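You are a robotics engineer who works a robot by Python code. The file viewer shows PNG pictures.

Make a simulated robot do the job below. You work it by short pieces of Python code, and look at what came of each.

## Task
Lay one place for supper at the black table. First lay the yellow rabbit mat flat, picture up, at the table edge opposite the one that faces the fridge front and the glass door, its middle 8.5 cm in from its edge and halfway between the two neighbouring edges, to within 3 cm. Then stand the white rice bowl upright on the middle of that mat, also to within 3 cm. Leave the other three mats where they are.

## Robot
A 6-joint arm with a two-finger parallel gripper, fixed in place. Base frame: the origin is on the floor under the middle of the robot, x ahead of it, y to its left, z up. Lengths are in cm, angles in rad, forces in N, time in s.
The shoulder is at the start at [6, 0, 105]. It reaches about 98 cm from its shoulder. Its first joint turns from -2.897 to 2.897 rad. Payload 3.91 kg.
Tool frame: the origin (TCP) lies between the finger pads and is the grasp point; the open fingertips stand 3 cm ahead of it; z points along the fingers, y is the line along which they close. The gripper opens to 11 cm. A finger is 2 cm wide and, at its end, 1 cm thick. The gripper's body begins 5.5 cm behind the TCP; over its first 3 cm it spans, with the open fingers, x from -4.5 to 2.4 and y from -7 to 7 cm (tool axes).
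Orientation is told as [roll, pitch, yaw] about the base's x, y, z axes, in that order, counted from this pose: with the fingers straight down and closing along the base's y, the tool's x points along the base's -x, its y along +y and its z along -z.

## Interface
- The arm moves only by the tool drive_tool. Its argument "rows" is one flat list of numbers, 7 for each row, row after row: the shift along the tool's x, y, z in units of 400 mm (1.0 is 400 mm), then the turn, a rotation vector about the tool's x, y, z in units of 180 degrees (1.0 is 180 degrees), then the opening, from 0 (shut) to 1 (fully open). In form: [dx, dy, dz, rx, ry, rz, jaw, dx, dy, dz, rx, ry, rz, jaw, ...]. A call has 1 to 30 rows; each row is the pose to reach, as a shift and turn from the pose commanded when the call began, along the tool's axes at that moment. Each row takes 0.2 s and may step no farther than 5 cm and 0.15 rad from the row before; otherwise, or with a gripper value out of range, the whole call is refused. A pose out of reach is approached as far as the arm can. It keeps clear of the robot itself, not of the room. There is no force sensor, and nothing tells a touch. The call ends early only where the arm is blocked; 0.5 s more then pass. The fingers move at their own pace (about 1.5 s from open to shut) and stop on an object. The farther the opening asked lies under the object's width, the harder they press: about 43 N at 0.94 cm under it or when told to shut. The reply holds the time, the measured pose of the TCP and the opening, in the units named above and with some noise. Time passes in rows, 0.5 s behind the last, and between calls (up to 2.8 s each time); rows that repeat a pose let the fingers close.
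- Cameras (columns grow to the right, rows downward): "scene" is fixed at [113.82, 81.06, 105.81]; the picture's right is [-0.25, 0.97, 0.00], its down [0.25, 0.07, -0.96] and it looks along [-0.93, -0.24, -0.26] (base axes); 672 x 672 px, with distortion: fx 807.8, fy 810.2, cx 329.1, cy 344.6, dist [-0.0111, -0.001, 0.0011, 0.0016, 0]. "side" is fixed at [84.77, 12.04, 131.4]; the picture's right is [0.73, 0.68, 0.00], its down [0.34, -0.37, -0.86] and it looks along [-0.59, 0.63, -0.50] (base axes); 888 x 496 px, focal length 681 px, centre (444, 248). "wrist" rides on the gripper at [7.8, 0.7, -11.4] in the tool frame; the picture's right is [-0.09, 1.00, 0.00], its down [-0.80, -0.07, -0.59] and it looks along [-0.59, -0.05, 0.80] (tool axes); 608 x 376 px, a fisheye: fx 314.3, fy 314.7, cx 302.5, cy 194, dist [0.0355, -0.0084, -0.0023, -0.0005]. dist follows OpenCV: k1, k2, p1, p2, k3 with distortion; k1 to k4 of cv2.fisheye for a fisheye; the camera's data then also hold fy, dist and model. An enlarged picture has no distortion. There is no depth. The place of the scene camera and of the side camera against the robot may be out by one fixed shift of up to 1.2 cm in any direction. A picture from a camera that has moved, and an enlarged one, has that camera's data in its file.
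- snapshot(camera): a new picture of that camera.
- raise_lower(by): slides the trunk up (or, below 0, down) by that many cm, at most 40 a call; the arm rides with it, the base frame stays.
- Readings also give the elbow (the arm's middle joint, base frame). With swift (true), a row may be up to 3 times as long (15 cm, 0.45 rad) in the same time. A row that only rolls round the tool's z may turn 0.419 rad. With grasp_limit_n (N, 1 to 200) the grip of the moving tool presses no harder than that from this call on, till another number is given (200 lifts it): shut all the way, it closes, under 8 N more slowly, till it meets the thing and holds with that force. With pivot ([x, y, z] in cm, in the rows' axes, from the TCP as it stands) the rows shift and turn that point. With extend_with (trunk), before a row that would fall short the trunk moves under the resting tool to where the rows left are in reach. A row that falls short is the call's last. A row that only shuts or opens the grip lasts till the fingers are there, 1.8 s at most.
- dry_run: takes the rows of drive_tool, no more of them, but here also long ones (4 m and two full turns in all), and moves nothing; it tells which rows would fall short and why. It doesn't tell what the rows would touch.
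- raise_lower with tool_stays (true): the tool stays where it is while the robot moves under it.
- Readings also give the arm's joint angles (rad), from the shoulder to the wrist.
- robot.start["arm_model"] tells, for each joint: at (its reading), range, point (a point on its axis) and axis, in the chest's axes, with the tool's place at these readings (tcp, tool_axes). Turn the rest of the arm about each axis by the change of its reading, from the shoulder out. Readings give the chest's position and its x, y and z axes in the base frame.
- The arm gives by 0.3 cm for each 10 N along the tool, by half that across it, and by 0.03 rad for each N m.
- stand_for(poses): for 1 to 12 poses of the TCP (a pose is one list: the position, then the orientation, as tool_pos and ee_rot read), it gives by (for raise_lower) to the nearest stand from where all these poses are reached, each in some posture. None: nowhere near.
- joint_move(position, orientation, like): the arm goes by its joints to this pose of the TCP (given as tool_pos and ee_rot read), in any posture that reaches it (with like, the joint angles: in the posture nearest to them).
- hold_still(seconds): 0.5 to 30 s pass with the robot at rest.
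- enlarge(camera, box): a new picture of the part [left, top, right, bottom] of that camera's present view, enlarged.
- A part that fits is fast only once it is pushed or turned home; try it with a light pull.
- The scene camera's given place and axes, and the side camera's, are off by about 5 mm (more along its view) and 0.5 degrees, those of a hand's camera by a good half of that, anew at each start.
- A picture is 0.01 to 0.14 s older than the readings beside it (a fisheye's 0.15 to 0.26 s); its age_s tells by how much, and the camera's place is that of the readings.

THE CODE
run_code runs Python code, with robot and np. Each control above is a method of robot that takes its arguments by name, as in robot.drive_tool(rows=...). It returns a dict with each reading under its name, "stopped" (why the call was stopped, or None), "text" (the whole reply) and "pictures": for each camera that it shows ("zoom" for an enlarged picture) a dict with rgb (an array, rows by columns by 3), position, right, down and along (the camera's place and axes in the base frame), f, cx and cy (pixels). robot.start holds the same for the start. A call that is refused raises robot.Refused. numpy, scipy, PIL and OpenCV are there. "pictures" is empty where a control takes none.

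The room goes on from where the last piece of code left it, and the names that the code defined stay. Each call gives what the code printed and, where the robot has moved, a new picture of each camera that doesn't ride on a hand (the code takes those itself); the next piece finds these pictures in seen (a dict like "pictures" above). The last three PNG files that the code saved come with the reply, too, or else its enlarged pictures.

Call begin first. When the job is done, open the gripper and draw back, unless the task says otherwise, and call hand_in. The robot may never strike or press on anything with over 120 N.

Request:
begin()

```text
The code runs in /workdir/runs/start0.
t: 0.0
tool_pos: [13.35, 45.43, 98.25]
ee_rot: [0.0, 0.001, 0.001]
gripper_width: 11.0
joint angles: [-1.412, 0.333, 0.0, 1.997, 0.0, 0.81, 1.41]
elbow: [8.36, 16.51, 141.5]
trunk travel left (down, up): [-47.5, 13.5]
chest position: [-0.11, -0.01, 104.98]
chest axes: [[1.0, 0.0003, 0.0], [-0.0003, 1.0, -0.0001], [0.0, 0.0001, 1.0]]
at 0 s; pictures: scene, side
```

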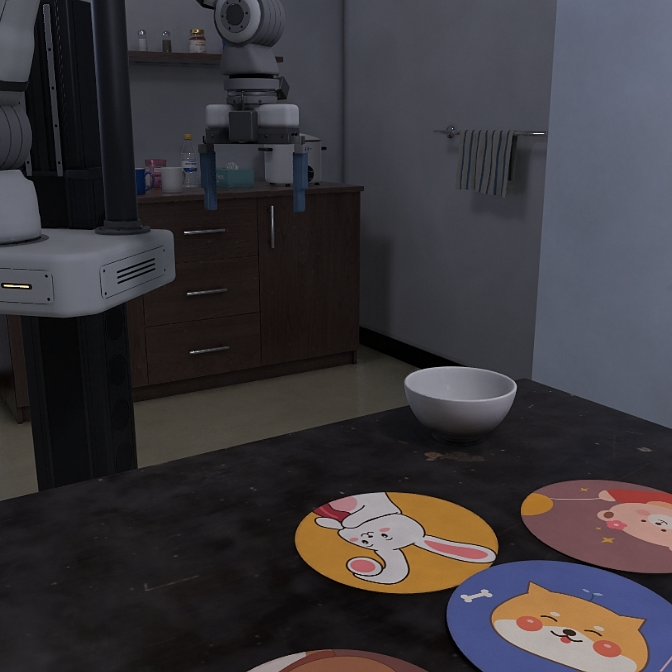

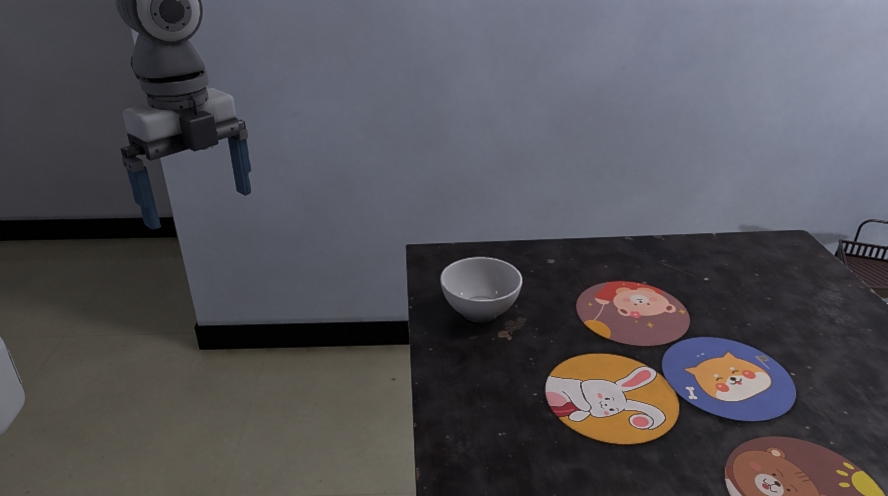

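```python
import json
def show(d,ind=0):
    for k,v in d.items():
        if isinstance(v,dict):
            print(' '*ind+k+':'); show(v,ind+2)
        elif isinstance(v,np.ndarray) and v.size>50: print(' '*ind+k,v.shape)
        else: print(' '*ind+k,v)
show(robot.start)
r=robot.snapshot(camera='wrist')
show(r)
from PIL import Image
Image.fromarray(r['pictures']['wrist']['rgb']).save('w.png')
```

```text
stopped None
text t: 0.0
tool_pos: [13.35, 45.43, 98.25]
ee_rot: [0.0, 0.001, 0.001]
gripper_width: 11.0
joint angles: [-1.412, 0.333, 0.0, 1.997, 0.0, 0.81, 1.41]
elbow: [8.36, 16.51, 141.5]
trunk travel left (down, up): [-47.5, 13.5]
chest position: [-0.11, -0.01, 104.98]
chest axes: [[1.0, 0.0003, 0.0], [-0.0003, 1.0, -0.0001], [0.0, 0.0001, 1.0]]
t 0.0
tool_pos [13.35, 45.43, 98.25]
ee_rot [0.0, 0.001, 0.001]
gripper_width 11.0
joint angles [-1.412, 0.333, 0.0, 1.997, 0.0, 0.81, 1.41]
elbow [8.36, 16.51, 141.5]
trunk travel left (down, up) [-47.5, 13.5]
chest position [-0.11, -0.01, 104.98]
chest axes [[1.0, 0.0003, 0.0], [-0.0003, 1.0, -0.0001], [0.0, 0.0001, 1.0]]
pictures:
  scene:
    position [113.82  81.06 105.81]
    right [-0.2526  0.9676  0.    ]
    down [ 0.2537  0.0662 -0.965 ]
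    along [-0.9337 -0.2438 -0.2622]
    f 807.8
    cx 329.1
    cy 344.6
    fy 810.2
    dist [-0.0111 -0.001   0.0011  0.0016  0.    ]
    model radial
    age_s 0.135
    rgb (672, 672, 3)
  wrist:
    position [  5.32  46.24 109.71]
    right [ 8.760e-02  9.962e-01 -2.000e-04]
    down [ 0.8007 -0.0703  0.5949]
    along [ 0.5927 -0.0522 -0.8038]
    f 314.3
    cx 302.5
    cy 194.0
    fy 314.7
    dist [ 0.0355 -0.0084 -0.0023 -0.0005]
    model fisheye
    age_s 0.223
    rgb (376, 608, 3)
  side:
    position [ 84.77  12.04 131.4 ]
    right [0.7338 0.6794 0.    ]
    down [ 0.3421 -0.3695 -0.864 ]
    along [-0.5869  0.634  -0.5036]
    f 681.4
    cx 444.0
    cy 248.0
    age_s 0.131
    rgb (496, 888, 3)
arm_model:
  at [-1.41127, 0.33406, 0.0, 1.99718, 0.0, 0.81036, 1.41092]
  range [[-2.86234, 2.86234], [-1.46608, 2.05949], [0.0, 0.0], [0.03491, 2.56563], [-2.86234, 2.86234], [-2.00713, 2.00713], [-3.00197, 3.00197]]
  point [[6.0, -0.01, -15.98], [6.0, -0.01, 0.02], [6.63, 3.88, 11.35], [8.65, 16.46, 36.57], [10.43, 27.51, 31.15], [13.33, 45.51, 13.81], [13.33, 45.51, 6.81]]
  axis [[0.0, 0.0001, -1.0], [-0.9873, 0.1589, 0.0], [0.0, 0.0, 0.0], [-0.9873, 0.1589, 0.0], [0.1151, 0.7154, -0.6891], [-0.9873, 0.1588, 0.0], [0.0, 0.0001, -1.0]]
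  slides [False, False, False, False, False, False, False]
  tcp [13.33, 45.51, -6.69]
  tool_axes [[-1.0, -0.0004, 0.0], [-0.0004, 1.0, 0.0001], [0.0, 0.0001, -1.0]]
stopped None
text taken
taken 
pictures:
  wrist:
    position [  5.32  46.24 109.71]
    right [ 8.760e-02  9.962e-01 -2.000e-04]
    down [ 0.8007 -0.0703  0.5949]
    along [ 0.5927 -0.0522 -0.8038]
    f 314.3
    cx 302.5
    cy 194.0
    fy 314.7
    dist [ 0.0355 -0.0084 -0.0023 -0.0005]
    model fisheye
    age_s 0.223
    rgb (376, 608, 3)
at 0 s; pictures: w.png
```

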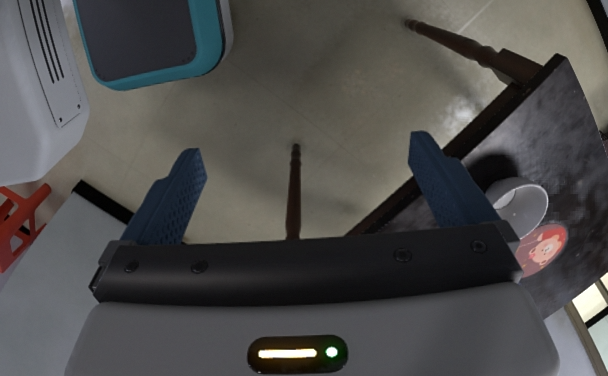

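```python
import cv2
from scipy.spatial.transform import Rotation as Rot
np.set_printoptions(precision=3,suppress=True)
def camR(c): return np.array([c['right'],c['down'],c['along']],float)
def Kof(c): return np.array([[c['f'],0,c['cx']],[0,c.get('fy',c['f']),c['cy']],[0,0,1.]])
def rays(c,px):
    px=np.array(px,float).reshape(-1,1,2)
    K=Kof(c)
    m=c.get('model')
    if m=='fisheye':
        p=px.reshape(-1,2); xd=(p[:,0]-K[0,2])/K[0,0]; yd=(p[:,1]-K[1,2])/K[1,1]
        td=np.hypot(xd,yd); k=np.array(c['dist'],float); th=td.copy()
        for _ in range(20):
            f=th*(1+k[0]*th**2+k[1]*th**4+k[2]*th**6+k[3]*th**8)-td
            df=1+3*k[0]*th**2+5*k[1]*th**4+7*k[2]*th**6+9*k[3]*th**8
            th-=f/df
        s=np.sin(th)/np.maximum(td,1e-9)
        d=np.c_[xd*s,yd*s,np.cos(th)]
    else:
        dist=np.array(c['dist'],float) if c.get('dist') is not None else np.zeros(5)
        u=cv2.undistortPoints(px,K,dist).reshape(-1,2)
        d=np.c_[u,np.ones(len(u))]
    d=d@camR(c); d/=np.linalg.norm(d,axis=1)[:,None]
    return d
def proj(c,P):
    P=np.array(P,float).reshape(-1,3)
    q=(P-np.array(c['position']))@camR(c).T
    K=Kof(c)
    if c.get('model')=='fisheye':
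        r=np.hypot(q[:,0],q[:,1]); th=np.arctan2(r,q[:,2]); k=c['dist']
        td=th*(1+k[0]*th**2+k[1]*th**4+k[2]*th**6+k[3]*th**8)
        return np.c_[K[0,0]*td*q[:,0]/r+K[0,2],K[1,1]*td*q[:,1]/r+K[1,2]]
    dist=np.array(c['dist'],float) if c.get('dist') is not None else np.zeros(5)
    return cv2.projectPoints(q,np.zeros(3),np.zeros(3),K,dist)[0].reshape(-1,2)
def onz(c,px,z):
    d=rays(c,px); o=np.array(c['position'],float)
    return o+d*((z-o[2])/d[:,2])[:,None]
def tri(obs):
    A=np.zeros((3,3));b=np.zeros(3);L=[]
    for c,p in obs:
        d=rays(c,[p])[0];o=np.array(c['position'],float)
        M=np.eye(3)-np.outer(d,d);A+=M;b+=M@o;L.append((M,o))
    X=np.linalg.solve(A,b)
    return X,[round(float(np.linalg.norm(M@(X-o))),2) for M,o in L]
S0=robot.start['pictures']; sc=S0['scene']; sd=S0['side']; w0=r['pictures']['wrist']
print('corner',tri([(sc,(527,378)),(sd,(406,245))]))
print('rabbit nose',tri([(sc,(371,540)),(sd,(606,403))]))
print('dog nose',tri([(sc,(570,632)),(sd,(736,379))]))
print('bowl rim',tri([(sc,(461,385)),(sd,(481,278))]))
print('stain',tri([(sc,(455,457)),(sd,(512,327))]))
for n,c in S0.items(): Image.fromarray(c['rgb']).save(f'start_{n}.png')
a=robot.enlarge(camera='side',box=[530,300,730,470]); show(a)
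Image.fromarray(a['pictures']['zoom']['rgb']).save('z1.png')
a=robot.enlarge(camera='scene',box=[280,430,530,630]); 
Image.fromarray(a['pictures']['zoom']['rgb']).save('z2.png')
a=robot.enlarge(camera='scene',box=[385,340,545,480]); 
Image.fromarray(a['pictures']['zoom']['rgb']).save('z3.png')
```

```text
corner (array([12.759, 80.495, 74.544]), [0.31, 0.31])
rabbit nose (array([57.614, 69.816, 74.467]), [0.06, 0.06])
dog nose (array([67.18 , 84.418, 74.897]), [0.22, 0.22])
bowl rim (array([34.266, 74.191, 80.079]), [0.09, 0.09])
stain (array([39.925, 74.374, 74.468]), [0.15, 0.15])
stopped None
text 2.92 times; it has an f, cx and cy of its own
2.92 times; it has an f, cx and cy of its own 
pictures:
  zoom:
    position [ 84.77  12.04 131.4 ]
    right [0.734 0.679 0.   ]
    down [ 0.342 -0.369 -0.864]
    along [-0.587  0.634 -0.504]
    f 1988.0
    cx -98.7
    cy -151.7
    age_s 0.131
    rgb (496, 888, 3)
at 0 s; pictures: z1.png, z2.png, z3.png
```

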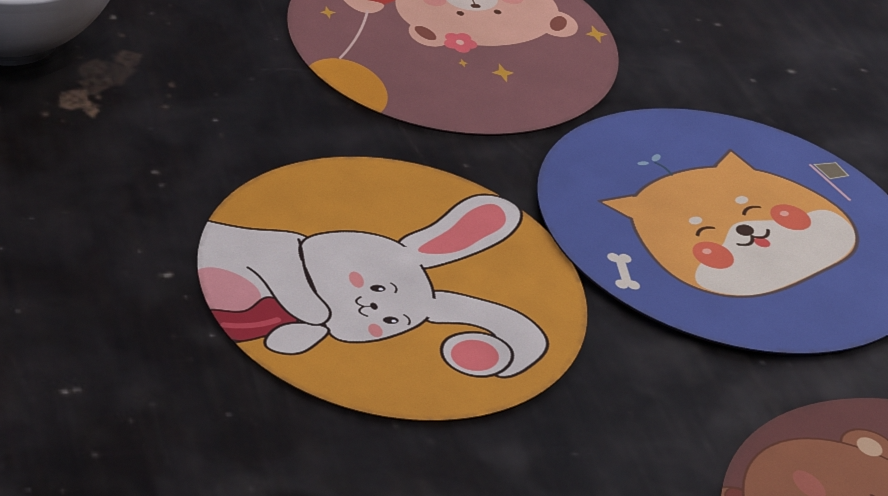

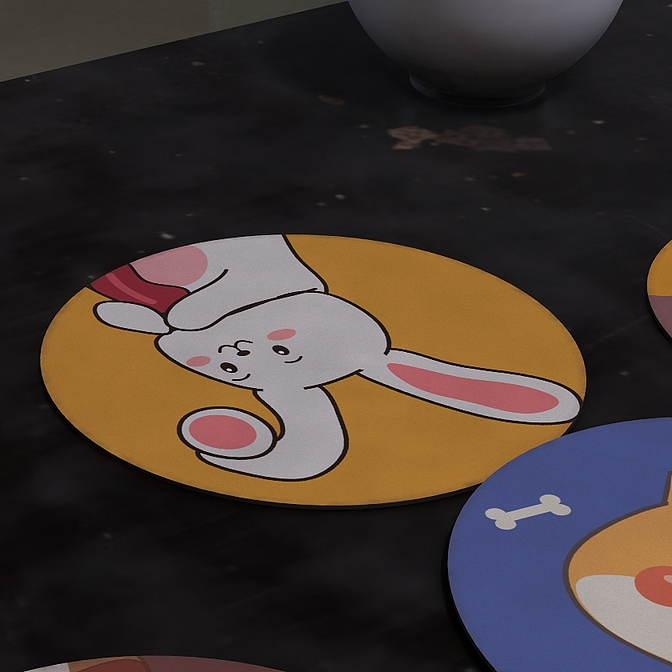

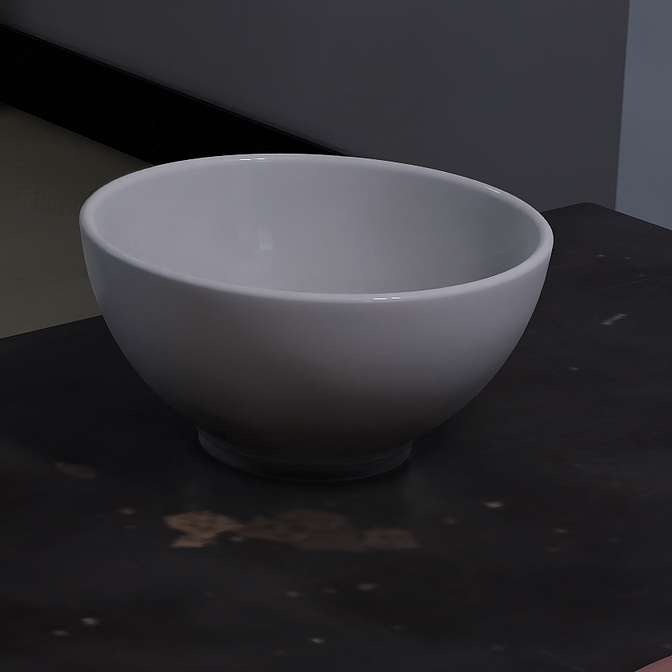

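```python
z=74.45
print('side edges')
print(onz(sd,[(406,245),(410,350),(415,490),(600,237),(805,230),(885,302)],z))
print(onz(sc,[(527,378),(0,500),(200,453),(670,428)],z))
def topview(c,x0,x1,y0,y1,z,s=6):
    # x to the right, y up
    xs=np.arange(x0,x1,1/s); ys=np.arange(y1,y0,-1/s)
    X,Y=np.meshgrid(xs,ys)
    P=np.c_[X.ravel(),Y.ravel(),np.full(X.size,z)]
    p=proj(c,P).astype(np.float32)
    q=(P-np.array(c['position']))@np.array(c['along'])
    p[q<=0.1]=-10
    im=cv2.remap(c['rgb'],p[:,0].reshape(X.shape),p[:,1].reshape(X.shape),cv2.INTER_LINEAR)
    return im
def grid(im,x0,x1,y0,y1,s,step=10):
    im=im.copy()
    for x in range(int(np.ceil(x0/step))*step,int(x1),step):
        u=int((x-x0)*s); cv2.line(im,(u,0),(u,8),(0,255,0),1); cv2.putText(im,str(x),(u+2,20),0,0.4,(0,255,0),1)
        for y in range(int(np.ceil(y0/step))*step,int(y1),step):
            cv2.circle(im,(u,int((y1-y)*s)),1,(0,255,0),-1)
    for y in range(int(np.ceil(y0/step))*step,int(y1),step):
        v=int((y1-y)*s); cv2.line(im,(0,v),(8,v),(0,255,0),1); cv2.putText(im,str(y),(10,v+4),0,0.4,(0,255,0),1)
    return im
def bright(im,g=0.6): return (255*(im/255.)**g).astype(np.uint8)
B=(0,130,10,150)
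ims=[grid(bright(topview(c,*B,z,5)),*B,5) for c in (sc,sd)]
Image.fromarray(np.hstack(ims)).save('top.png')
a=robot.enlarge(camera='side',box=[630,350,720,420]); 
Image.fromarray(bright(a['pictures']['zoom']['rgb'])).save('z1.png')
a=robot.enlarge(camera='scene',box=[420,520,540,640]); 
Image.fromarray(bright(a['pictures']['zoom']['rgb'])).save('z2.png')
```

```text
side edges
[[ 13.06   80.15   74.45 ]
 [ 33.275  61.059  74.45 ]
 [ 49.872  45.338  74.45 ]
 [ 35.406 104.563  74.45 ]
 [ 60.229 130.933  74.45 ]
 [ 76.321 116.013  74.45 ]]
[[11.494 80.627 74.45 ]
 [59.066 37.147 74.45 ]
 [44.961 49.828 74.45 ]
 [25.811 95.923 74.45 ]]
at 0 s; pictures: top.png, z1.png, z2.png
```

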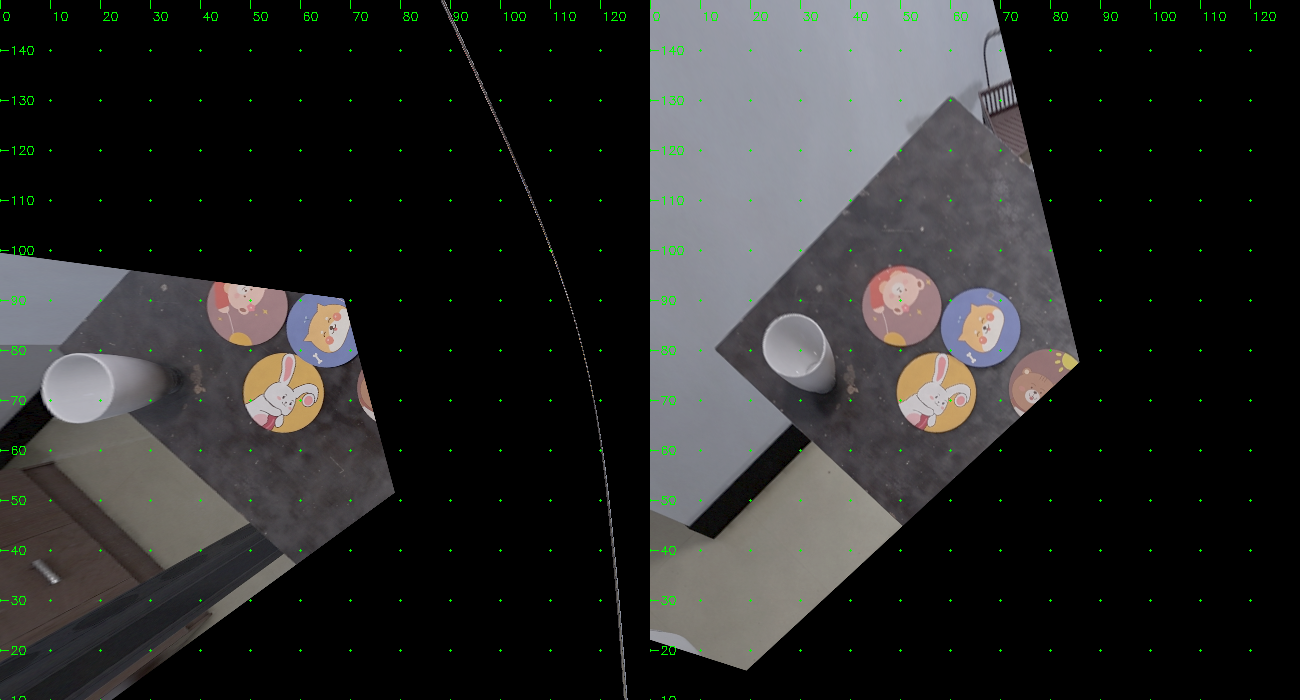

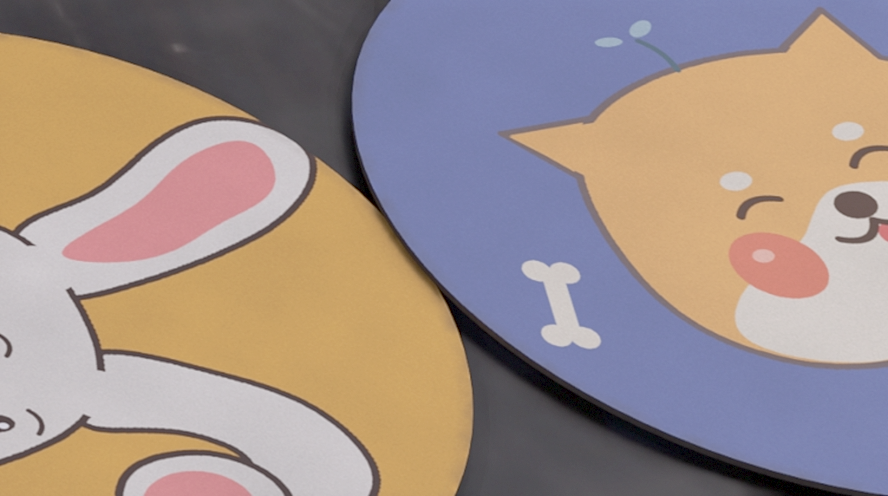

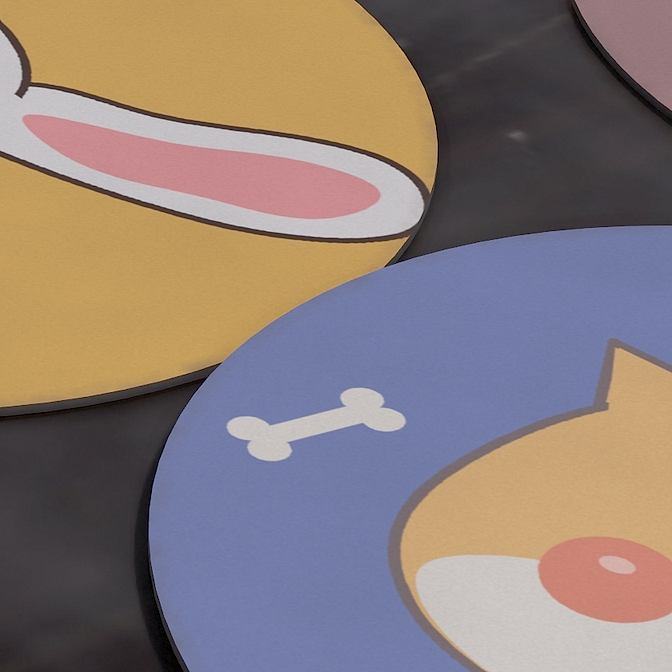

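```python
print('wall',onz(sd,[(199,349),(408,345)],0))
R0=np.diag([-1.,1,-1])
def Rof(rpy): return Rot.from_euler('xyz',rpy).as_matrix()@R0
def rpyof(R): return Rot.from_matrix(R@R0.T).as_euler('xyz')
ST={'p':np.array(robot.start['tool_pos'],float),'R':Rof(robot.start['ee_rot']),'g':1.0,'last':robot.start}
def mkrows(wps,step=4.0,astep=0.12,long=False):
    # wps: list of (p,R,g,[nmin]); rows relative to the commanded pose
    p0,Rc=ST['p'],ST['R']; rows=[]; pp,Rp,gp=p0,Rc,ST['g']
    for w in wps:
        p,R,g=np.array(w[0],float),w[1],w[2]
        rv=Rot.from_matrix(Rp.T@R).as_rotvec()
        n=max(1,int(np.ceil(np.linalg.norm(p-pp)/step)),int(np.ceil(np.linalg.norm(rv)/astep)),w[3] if len(w)>3 else 1)
        if long: n=1
        for i in range(1,n+1):
            s=i/n; pi=pp+(p-pp)*s; Ri=Rp@Rot.from_rotvec(rv*s).as_matrix()
            rows.append((pi,Ri,g))
        pp,Rp,gp=p,R,g
    return rows
def flat(rows):
    p0,Rc=ST['p'],ST['R']; o=[]
    for p,R,g in rows:
        o+=list(Rc.T@(p-p0)/40)+list(Rot.from_matrix(Rc.T@R).as_rotvec()/np.pi)+[g]
    return [float(x) for x in o]
def rep(r):
    print('t',r['t'],'pos',r['tool_pos'],'rot',r['ee_rot'],'w',r['gripper_width'],'q',r['joint angles'],'chest z',r['chest position'][2],'stopped',r['stopped'])
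def sync(r):
    ST['p']=np.array(r['tool_pos'],float); ST['R']=Rof(r['ee_rot']); ST['last']=r
def go(wps,step=4.0,astep=0.12,quiet=False,**kw):
    rows=mkrows(wps,step,astep)
    while rows:
        ch,rows=rows[:25],rows[25:]
        r=robot.drive_tool(rows=flat(ch),**kw)
        ST['p'],ST['R'],ST['g']=ch[-1]; ST['last']=r
        err=np.linalg.norm(np.array(r['tool_pos'])-ST['p'])
        if r['stopped'] or err>1.5:
            print('PROBLEM',r['text']); sync(r); return r
    if not quiet: rep(r)
    return r
def dry(wps):
    rows=mkrows(wps,long=True)
    return robot.dry_run(rows=flat(rows))['text']
def snap(name=None,cam='wrist',g=0.75):
    c=robot.snapshot(camera=cam)['pictures'][cam]
    if name: Image.fromarray(bright(c['rgb'],g)).save(name)
    return c
print(dry([((30,45,120),Rof([0,0,0]),1),((50,50,125),Rof([0,0,0.8]),1),((50,50,130),Rof([0,-0.9,0.8]),1)]))
```

```text
wall [[-81.654  81.717   0.   ]
 [-36.223 126.435   0.   ]]
would fall short: row 2 (row 2: joint 5 at its end (1 is at the shoulder); short by 0.7 cm and 0.017 rad; another posture of the arm reaches the last pose; with extend_with the robot looks for a place from which the rows are in reach)
at 0 s; pictures: scene, side
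```

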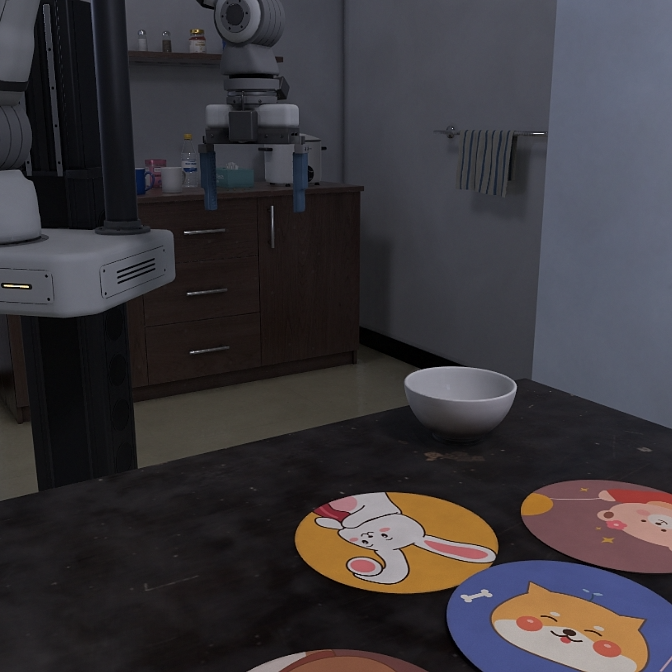

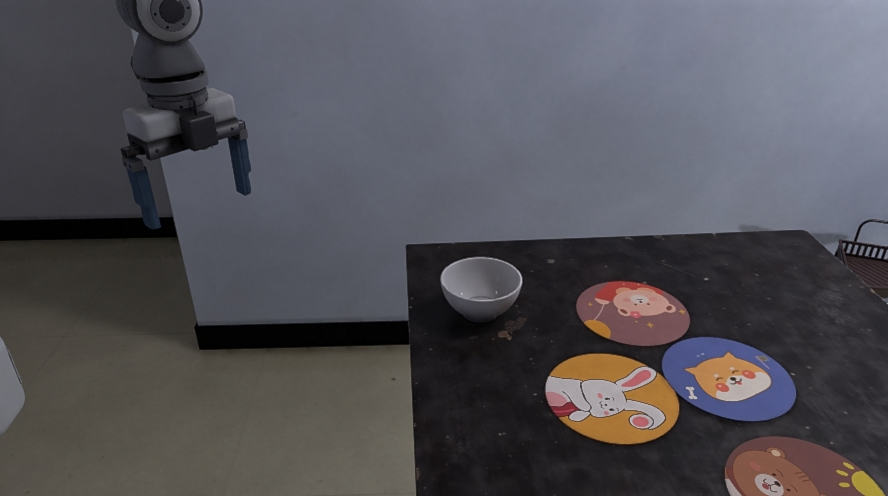

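```python
wp=[((30,42,110),Rof([0,-0.3,0.4]),1),((48,50,125),Rof([0,-1.1,0.8]),1)]
print(dry(wp))
r=go(wp)
c1=snap('w1.png')
```

```text
every row is in reach
t 3.4 pos [47.84, 50.15, 124.99] rot [0.0, -1.106, 0.801] w 11.0 q [-0.902, 0.183, 0.0, 1.744, -0.686, 0.145, 0.728] chest z 104.99 stopped None
at 3 s; pictures: scene, side, w1.png
```

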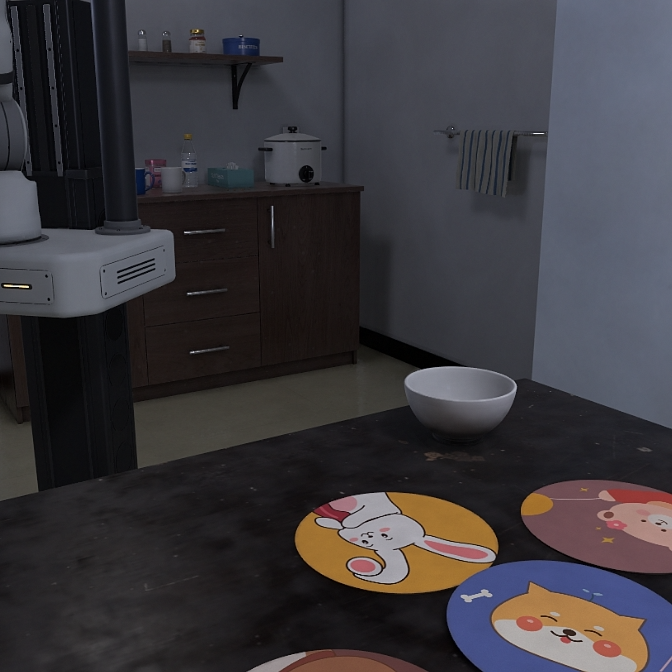

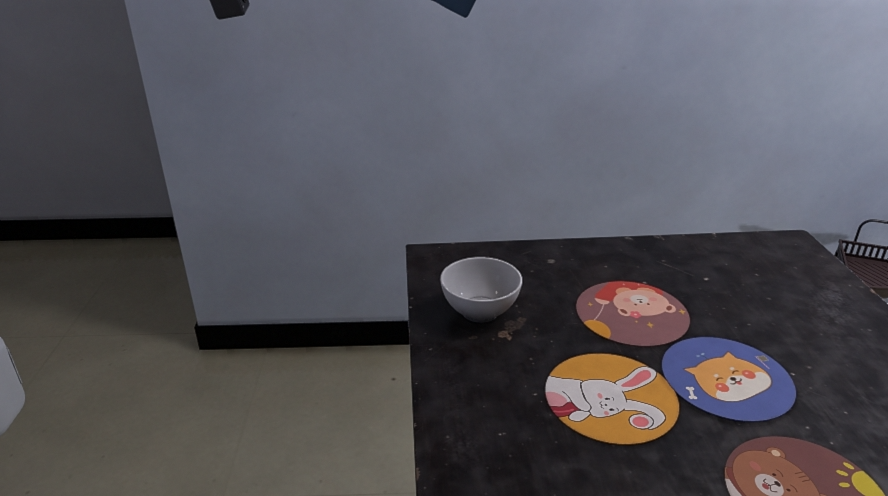

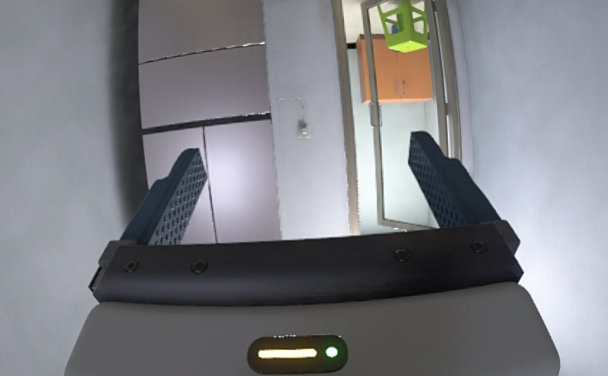

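```python
wp=[((48,50,125),Rof([0,-0.55,0.8]),1)]
print(dry(wp))
r=go(wp); robot.hold_still(seconds=0.5)
c2=snap('w1.png')
wp=[((52,52,118),Rof([0,-0.25,0.8]),1)]
print(dry(wp))
r=go(wp); robot.hold_still(seconds=0.5)
c3=snap('w2.png')
B=(0,150,0,150)
ims=[grid(bright(topview(c,*B,z,4.5)),*B,4.5) for c in (c2,c3)]
Image.fromarray(np.hstack(ims)).save('top.png')
```

```text
every row is in reach
t 4.9 pos [47.82, 50.12, 125.04] rot [-0.007, -0.552, 0.806] w 11.0 q [-0.89, 0.353, 0.0, 1.285, -0.063, 0.956, 0.108] chest z 104.98 stopped None
every row is in reach
t 6.5 pos [51.88, 51.97, 118.11] rot [0.002, -0.252, 0.802] w 11.0 q [-0.85, 0.654, 0.0, 0.925, -0.01, 1.312, 0.051] chest z 104.99 stopped None
at 7 s; pictures: scene, side, w1.png, w2.png, top.png
```

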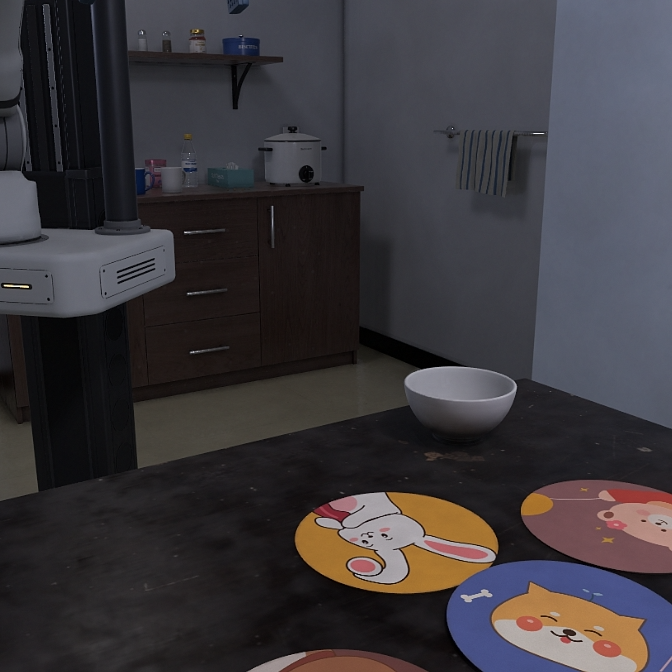

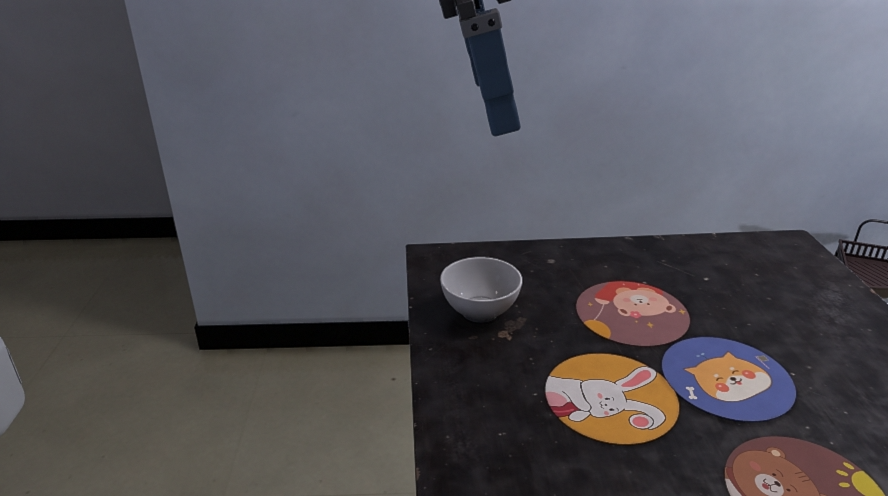

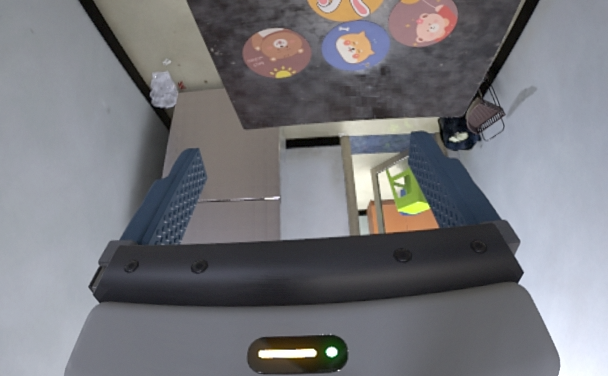

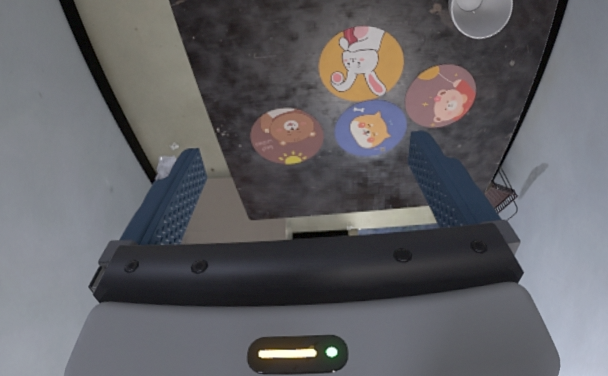

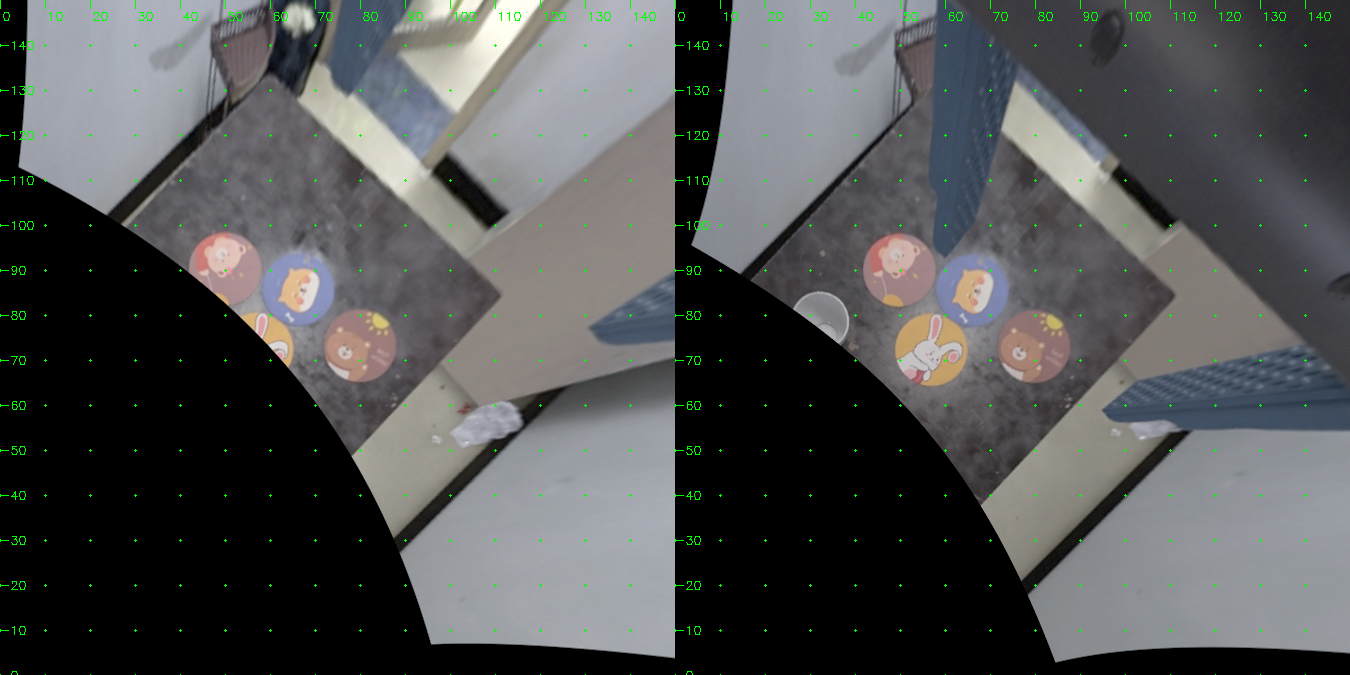

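```python
views=[c2,c3]
for i,(p,rpy) in enumerate([((42,48,112),[0,0.1,0.8]),((38,44,106),[0,0.2,0.8])]):
    wp=[(p,Rof(rpy),1)]
    t=dry(wp); print(t)
    if 'every row' in t:
        go(wp); robot.hold_still(seconds=0.5)
        views.append(snap(f'w{i+1}.png'))
B=(0,100,20,120)
ims=[grid(bright(topview(c,*B,z,7)),*B,7) for c in views[2:]]
Image.fromarray(np.hstack(ims)).save('top.png')
```

```text
every row is in reach
t 8.2 pos [41.87, 48.32, 112.08] rot [0.0, 0.102, 0.802] w 11.0 q [-0.929, 0.581, 0.0, 1.197, 0.01, 1.464, 0.126] chest z 104.98 stopped None
every row is in reach
t 9.7 pos [38.02, 44.07, 105.95] rot [0.004, 0.197, 0.801] w 11.0 q [-0.934, 0.518, 0.0, 1.477, 0.03, 1.342, 0.122] chest z 104.99 stopped None
at 10 s; pictures: scene, side, w1.png, w2.png, top.png
```

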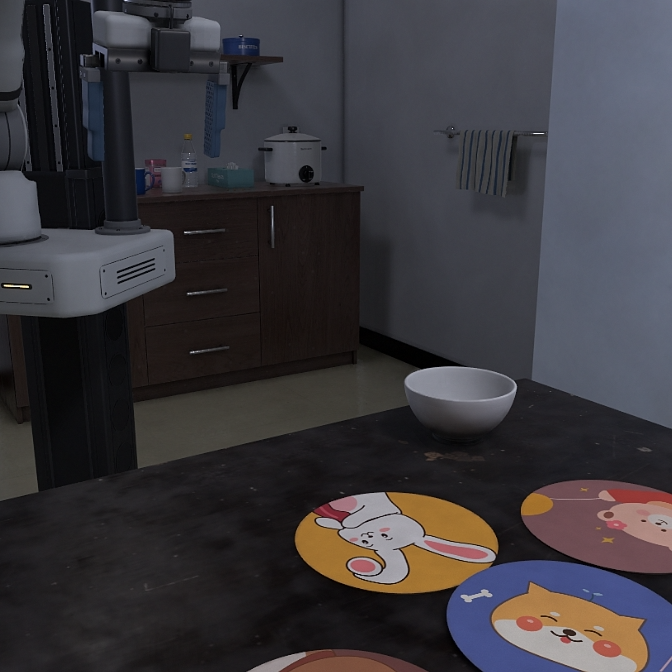

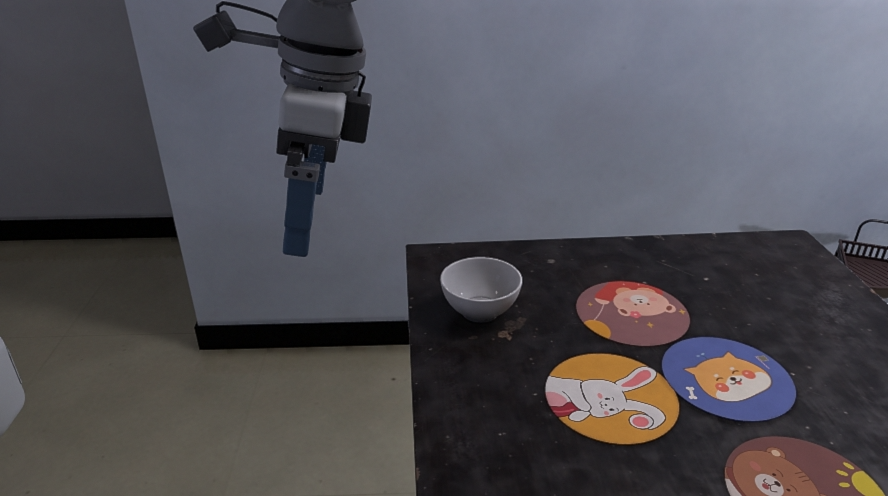

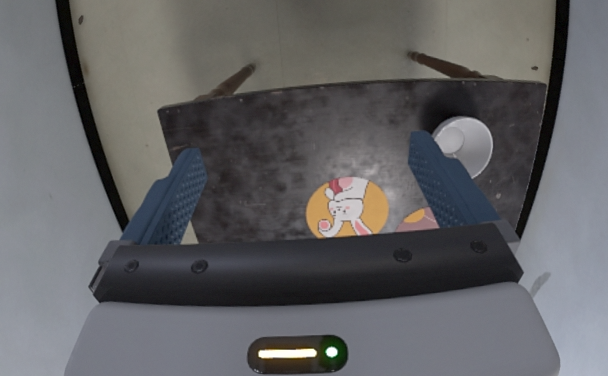

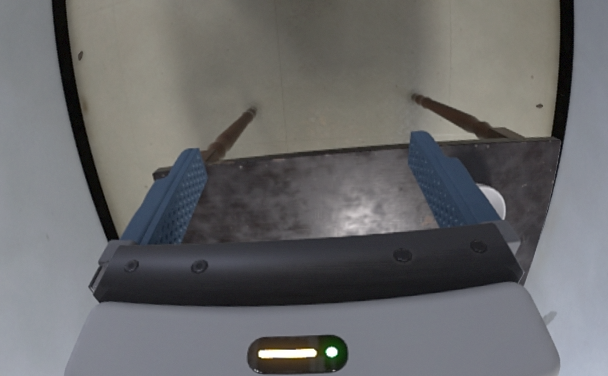

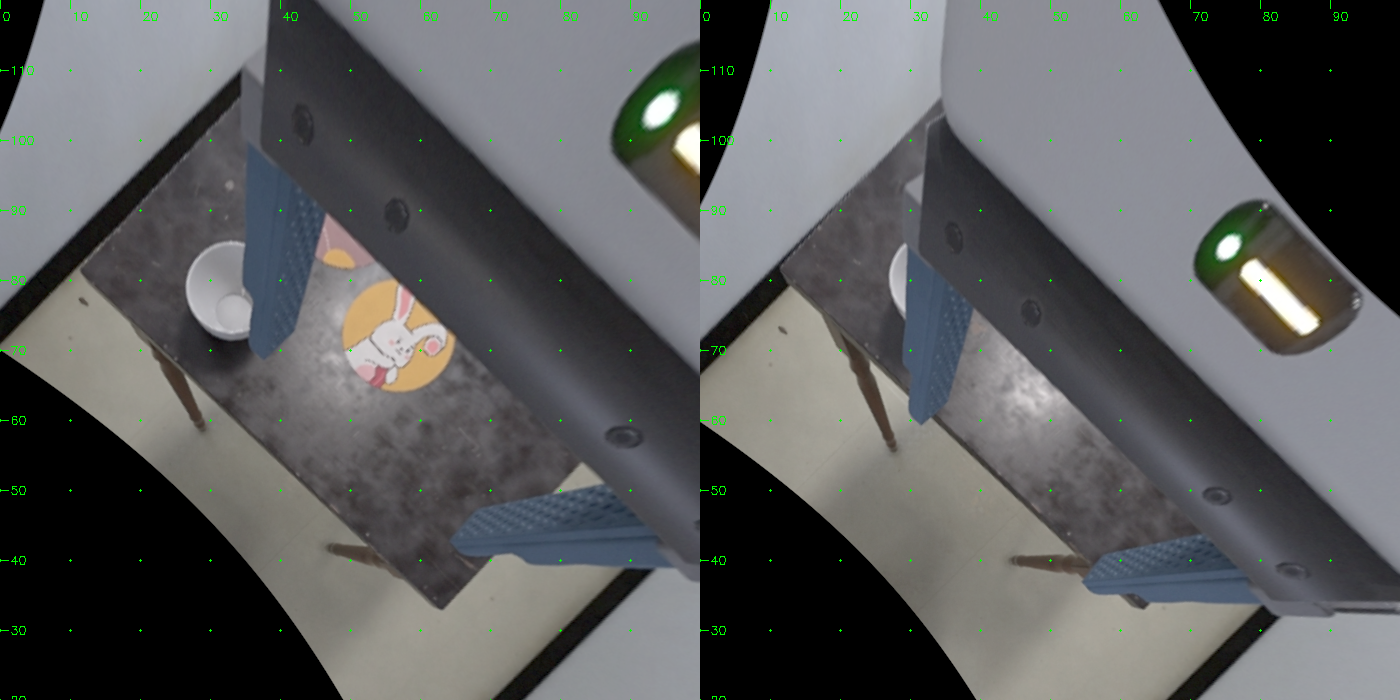

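```python
for i,(p,rpy) in enumerate([((50,62,96),[0,0.0,0.8]),((56,70,88),[0,0.0,0.8]),((60,62,90),[0,0.0,1.2])]):
    wp=[(p,Rof(rpy),1)]
    t=dry(wp); print(t)
    if 'every row' in t:
        go(wp); robot.hold_still(seconds=0.5)
        views.append(snap(f'w{i+1}.png'))
print(len(views))
```

```text
every row is in reach
t 11.8 pos [49.95, 62.04, 96.04] rot [-0.001, 0.006, 0.8] w 11.0 q [-0.955, 1.229, 0.0, 0.398, 0.0, 1.52, 0.154] chest z 104.99 stopped None
would fall short: row 1 (row 1: the arm is stretched; short by 12.0 cm and 0.0 rad; no clear posture reaches the last pose from here; with extend_with the robot looks for a place from which the rows are in reach)
would fall short: row 1 (row 1: the arm is stretched; short by 10.3 cm and 0.349 rad; no clear posture reaches the last pose from here; with extend_with the robot looks for a place from which the rows are in reach)
5
at 12 s; pictures: scene, side, w1.png
```

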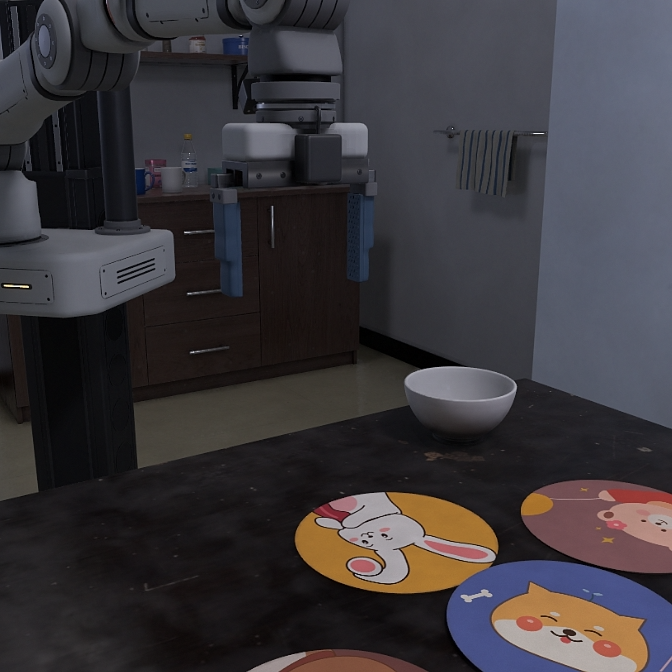

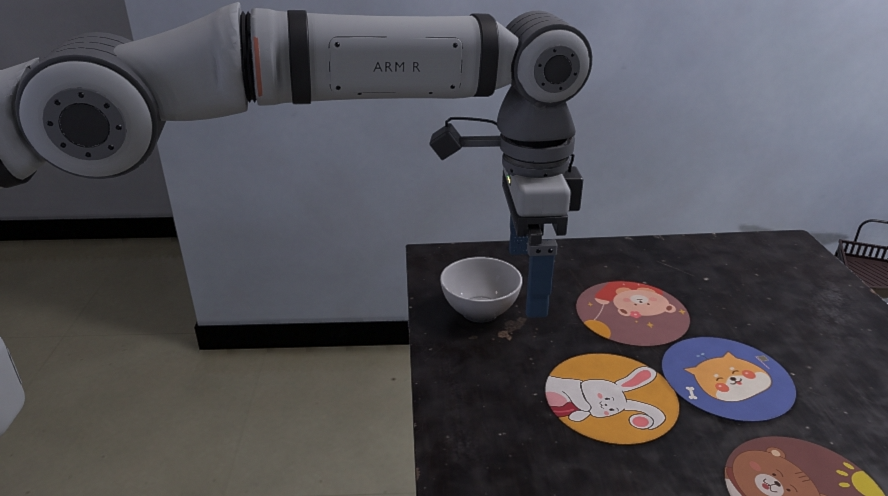

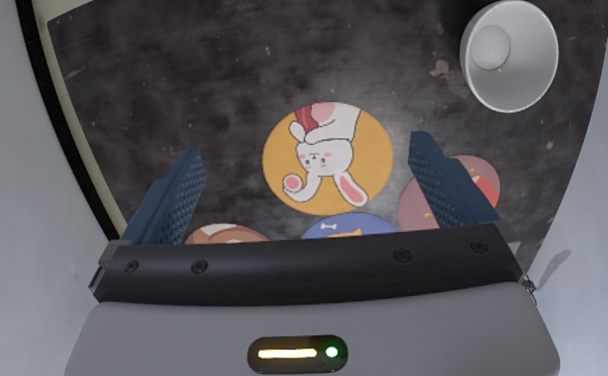

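```python
from scipy.optimize import least_squares
from scipy.ndimage import map_coordinates
def mat_edge(c,ctr,z,r0=8.0,dr=1.6,n=120):
    # radial search for the bright->dark edge (red channel); returns pixels
    im=c['rgb'].astype(float); ch=im[...,0]
    out=[]
    rs=np.linspace(r0-dr,r0+dr,129)
    for a in np.linspace(0,2*np.pi,n,endpoint=False):
        P=np.c_[ctr[0]+rs*np.cos(a),ctr[1]+rs*np.sin(a),np.full(len(rs),z)]
        p=proj(c,P)
        if p.min()<1 or p[:,0].max()>im.shape[1]-2 or p[:,1].max()>im.shape[0]-2: continue
        v=np.stack([map_coordinates(im[...,k],[p[:,1],p[:,0]],order=1) for k in range(3)],1)
        i0=v[:12].mean(0); o0=v[-12:].mean(0)
        if not(i0[0]>1.8*i0[2] and i0[0]>100 and i0[1]>1.4*i0[2]): continue
        if o0[0]>0.7*i0[0] or abs(o0[0]-o0[2])>18: continue
        s=v[:,0]; th=(i0[0]+o0[0])/2
        k=np.where(s>th)[0].max()
        if k>=len(rs)-1: continue
        f=(s[k]-th)/(s[k]-s[k+1]); out.append(p[k]+f*(p[k+1]-p[k]))
    return np.array(out)
def fitc(P):
    f=lambda x:np.hypot(P[:,0]-x[0],P[:,1]-x[1])-x[2]
    s=least_squares(f,[P[:,0].mean(),P[:,1].mean(),8],loss='soft_l1',f_scale=0.05); return s.x,np.median(abs(s.fun))
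allv=[('sc',sc),('sd',sd)]+[(f'w{i}',v) for i,v in enumerate(views) if i in(1,2,4)]
E={}
for n,c in allv:
    e=mat_edge(c,(57,72),74.45); E[n]=e
    print(n,len(e),[ (zz,fitc(onz(c,e,zz))[0]) for zz in (74,74.5,75,75.5)])
# corner D, A
def crop(c,px,h=20,s=8):
    x,y=px; im=cv2.copyMakeBorder(bright(c['rgb'],0.6),h,h,h,h,cv2.BORDER_CONSTANT)[y:y+2*h,x:x+2*h]
    return cv2.resize(im,None,fx=s,fy=s,interpolation=cv2.INTER_CUBIC)
Image.fromarray(np.hstack([crop(views[2],(160,110)),crop(views[2],(546,84)),crop(views[3],(558,140)),crop(views[4],(48,22))])).save('crops.png')
```

```text
sc 67 [(74, array([55.811, 71.386,  8.101])), (74.5, array([56.723, 71.538,  7.973])), (75, array([57.635, 71.69 ,  7.846])), (75.5, array([58.546, 71.842,  7.719]))]
sd 65 [(74, array([56.983, 72.048,  7.967])), (74.5, array([57.225, 71.525,  7.898])), (75, array([57.467, 71.002,  7.829])), (75.5, array([57.709, 70.48 ,  7.759]))]
w1 65 [(74, array([56.967, 72.605,  8.109])), (74.5, array([56.846, 72.347,  8.032])), (75, array([56.725, 72.088,  7.956])), (75.5, array([56.604, 71.83 ,  7.88 ]))]
w2 53 [(74, array([57.085, 72.44 ,  8.088])), (74.5, array([56.882, 72.157,  8.007])), (75, array([56.679, 71.873,  7.927])), (75.5, array([56.476, 71.589,  7.846]))]
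w4 64 [(74, array([57.2  , 72.514,  8.181])), (74.5, array([57.003, 72.283,  8.059])), (75, array([56.807, 72.052,  7.937])), (75.5, array([56.611, 71.821,  7.815]))]
at 12 s; pictures: crops.png
```

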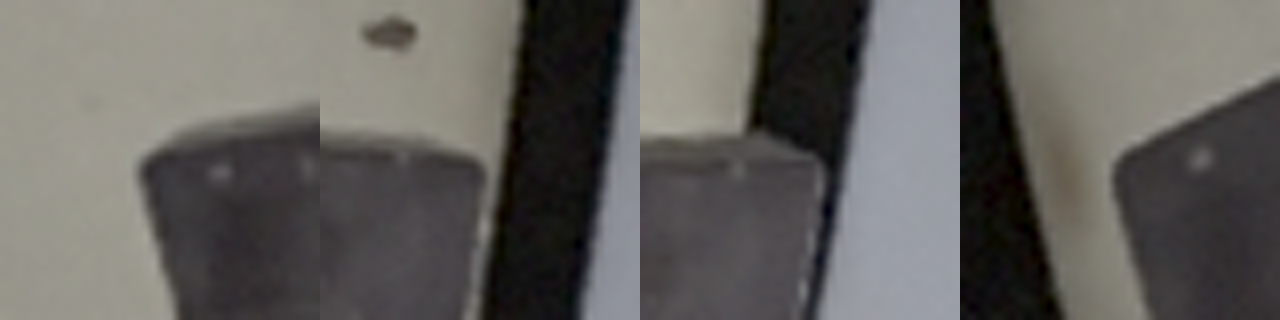

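```python
for zz in (74.5,75,75.3):
    D1=onz(views[2],[(156.7,110.2)],zz)[0];A1=onz(views[2],[(546.4,84.6)],zz)[0]
    A2=onz(views[3],[(560.9,140.2)],zz)[0];D2=onz(views[4],[(46.3,21.8)],zz)[0]
    print(zz,A1,A2,D1,D2,np.linalg.norm(A1-D1))
zz=75
A=(onz(views[2],[(546.4,84.6)],zz)[0]+onz(views[3],[(560.9,140.2)],zz)[0])[:2]/2
D=(onz(views[2],[(156.7,110.2)],zz)[0]+onz(views[4],[(46.3,21.8)],zz)[0])[:2]/2
eu=(D-A)/np.linalg.norm(D-A); en=np.array([-eu[1],eu[0]])
TG=(A+D)/2+8.5*en
print(A,D,eu,en,'target',TG)
M0=np.array([56.75,72.0]); dv=TG-M0; print(dv,np.linalg.norm(dv),np.arctan2(-dv[1],-dv[0]))
u=dv/np.linalg.norm(dv)
C0=M0+4.5*u; C1=TG+4.5*u
print(C0,np.linalg.norm(C0-[6,0]),np.arctan2(C0[1],C0[0]-6),C1,np.linalg.norm(C1-[6,0]))
def tcp_for(c,zc,R,off=(1,0,3)): return np.array([c[0],c[1],zc])-R@np.array(off,float)
for th in (0.35,0.45,0.55):
    R=Rof([0,-th,0.9])
    print(th,dry([(tcp_for(C0,85,R),R,0),(tcp_for(C0,74.8,R),R,0),(tcp_for(C1,74.8,R),R,0)]))
```

```text
74.5 [11.371 81.54  74.5  ] [11.285 81.789 74.5  ] [63.105 32.901 74.5  ] [63.255 32.937 74.5  ] 71.00815520160089
75 [11.626 81.162 75.   ] [11.538 81.326 75.   ] [62.839 33.012 75.   ] [62.964 33.301 75.   ] 70.2942183908066
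75.3 [11.778 80.935 75.3  ] [11.689 81.048 75.3  ] [62.68  33.079 75.3  ] [62.79  33.519 75.3  ] 69.86585630433002
[11.582 81.244] [62.902 33.157] [ 0.73  -0.684] [0.684 0.73 ] target [43.054 63.403]
[-13.696  -8.597] 16.17094592129578 0.5605310044515952
[52.939 69.608] 83.95509200787431 0.9775060659041193 [39.242 61.011] 69.47905692940552
0.35 every row is in reach
0.45 every row is in reach
0.55 every row is in reach
at 12 s; pictures: scene, side
```

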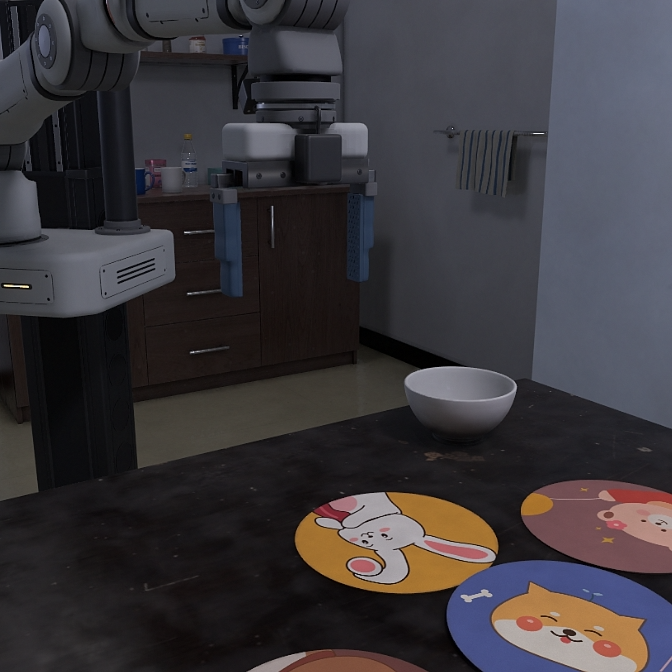

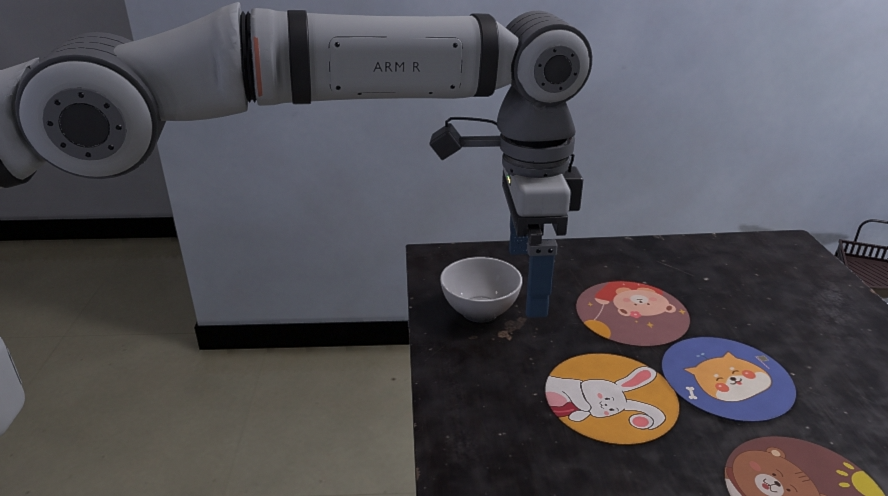

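```python
RD=Rof([0,-0.45,0.9])
go([(ST['p'],ST['R'],0)])
r=go([(tcp_for(C0,86,RD),RD,0)],step=3,astep=0.08)
r=go([(tcp_for(C0,77.2,RD),RD,0)],step=1.5)
r=robot.hold_still(seconds=0.5); rep(r); print(ST['p'])
c=snap('w1.png')
print('tip px',proj(c,[ST['p']+RD@[1,0,3]]), 'contact px',proj(c,[[*C0,75.1]]))
a=robot.enlarge(camera='side',box=[500,310,700,450]); 
Image.fromarray(bright(a['pictures']['zoom']['rgb'])).save('z1.png')
a=robot.enlarge(camera='scene',box=[280,420,480,620]); 
Image.fromarray(bright(a['pictures']['zoom']['rgb'])).save('z2.png')
```

```text
t 14.1 pos [49.9, 62.09, 95.93] rot [0.0, 0.004, 0.8] w 0.0 q [-0.953, 1.232, 0.0, 0.391, 0.0, 1.522, 0.152] chest z 104.98 stopped None
t 15.8 pos [52.78, 69.33, 89.14] rot [-0.001, -0.447, 0.899] w 0.0 q [-0.988, 1.194, 0.0, 0.71, -0.054, 0.792, 0.12] chest z 104.99 stopped None
t 17.4 pos [52.67, 69.4, 80.37] rot [-0.001, -0.449, 0.897] w 0.0 q [-0.988, 1.319, 0.0, 0.693, -0.061, 0.682, 0.129] chest z 104.99 stopped None
t 17.9 pos [52.67, 69.4, 80.39] rot [-0.001, -0.449, 0.897] w 0.0 q [-0.988, 1.319, 0.0, 0.693, -0.061, 0.684, 0.129] chest z 104.98 stopped None
[52.687 69.291 80.336]
tip px [[296.163 129.718]] contact px [[295.169 100.416]]
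at 18 s; pictures: scene, side, w1.png, z1.png, z2.png
```

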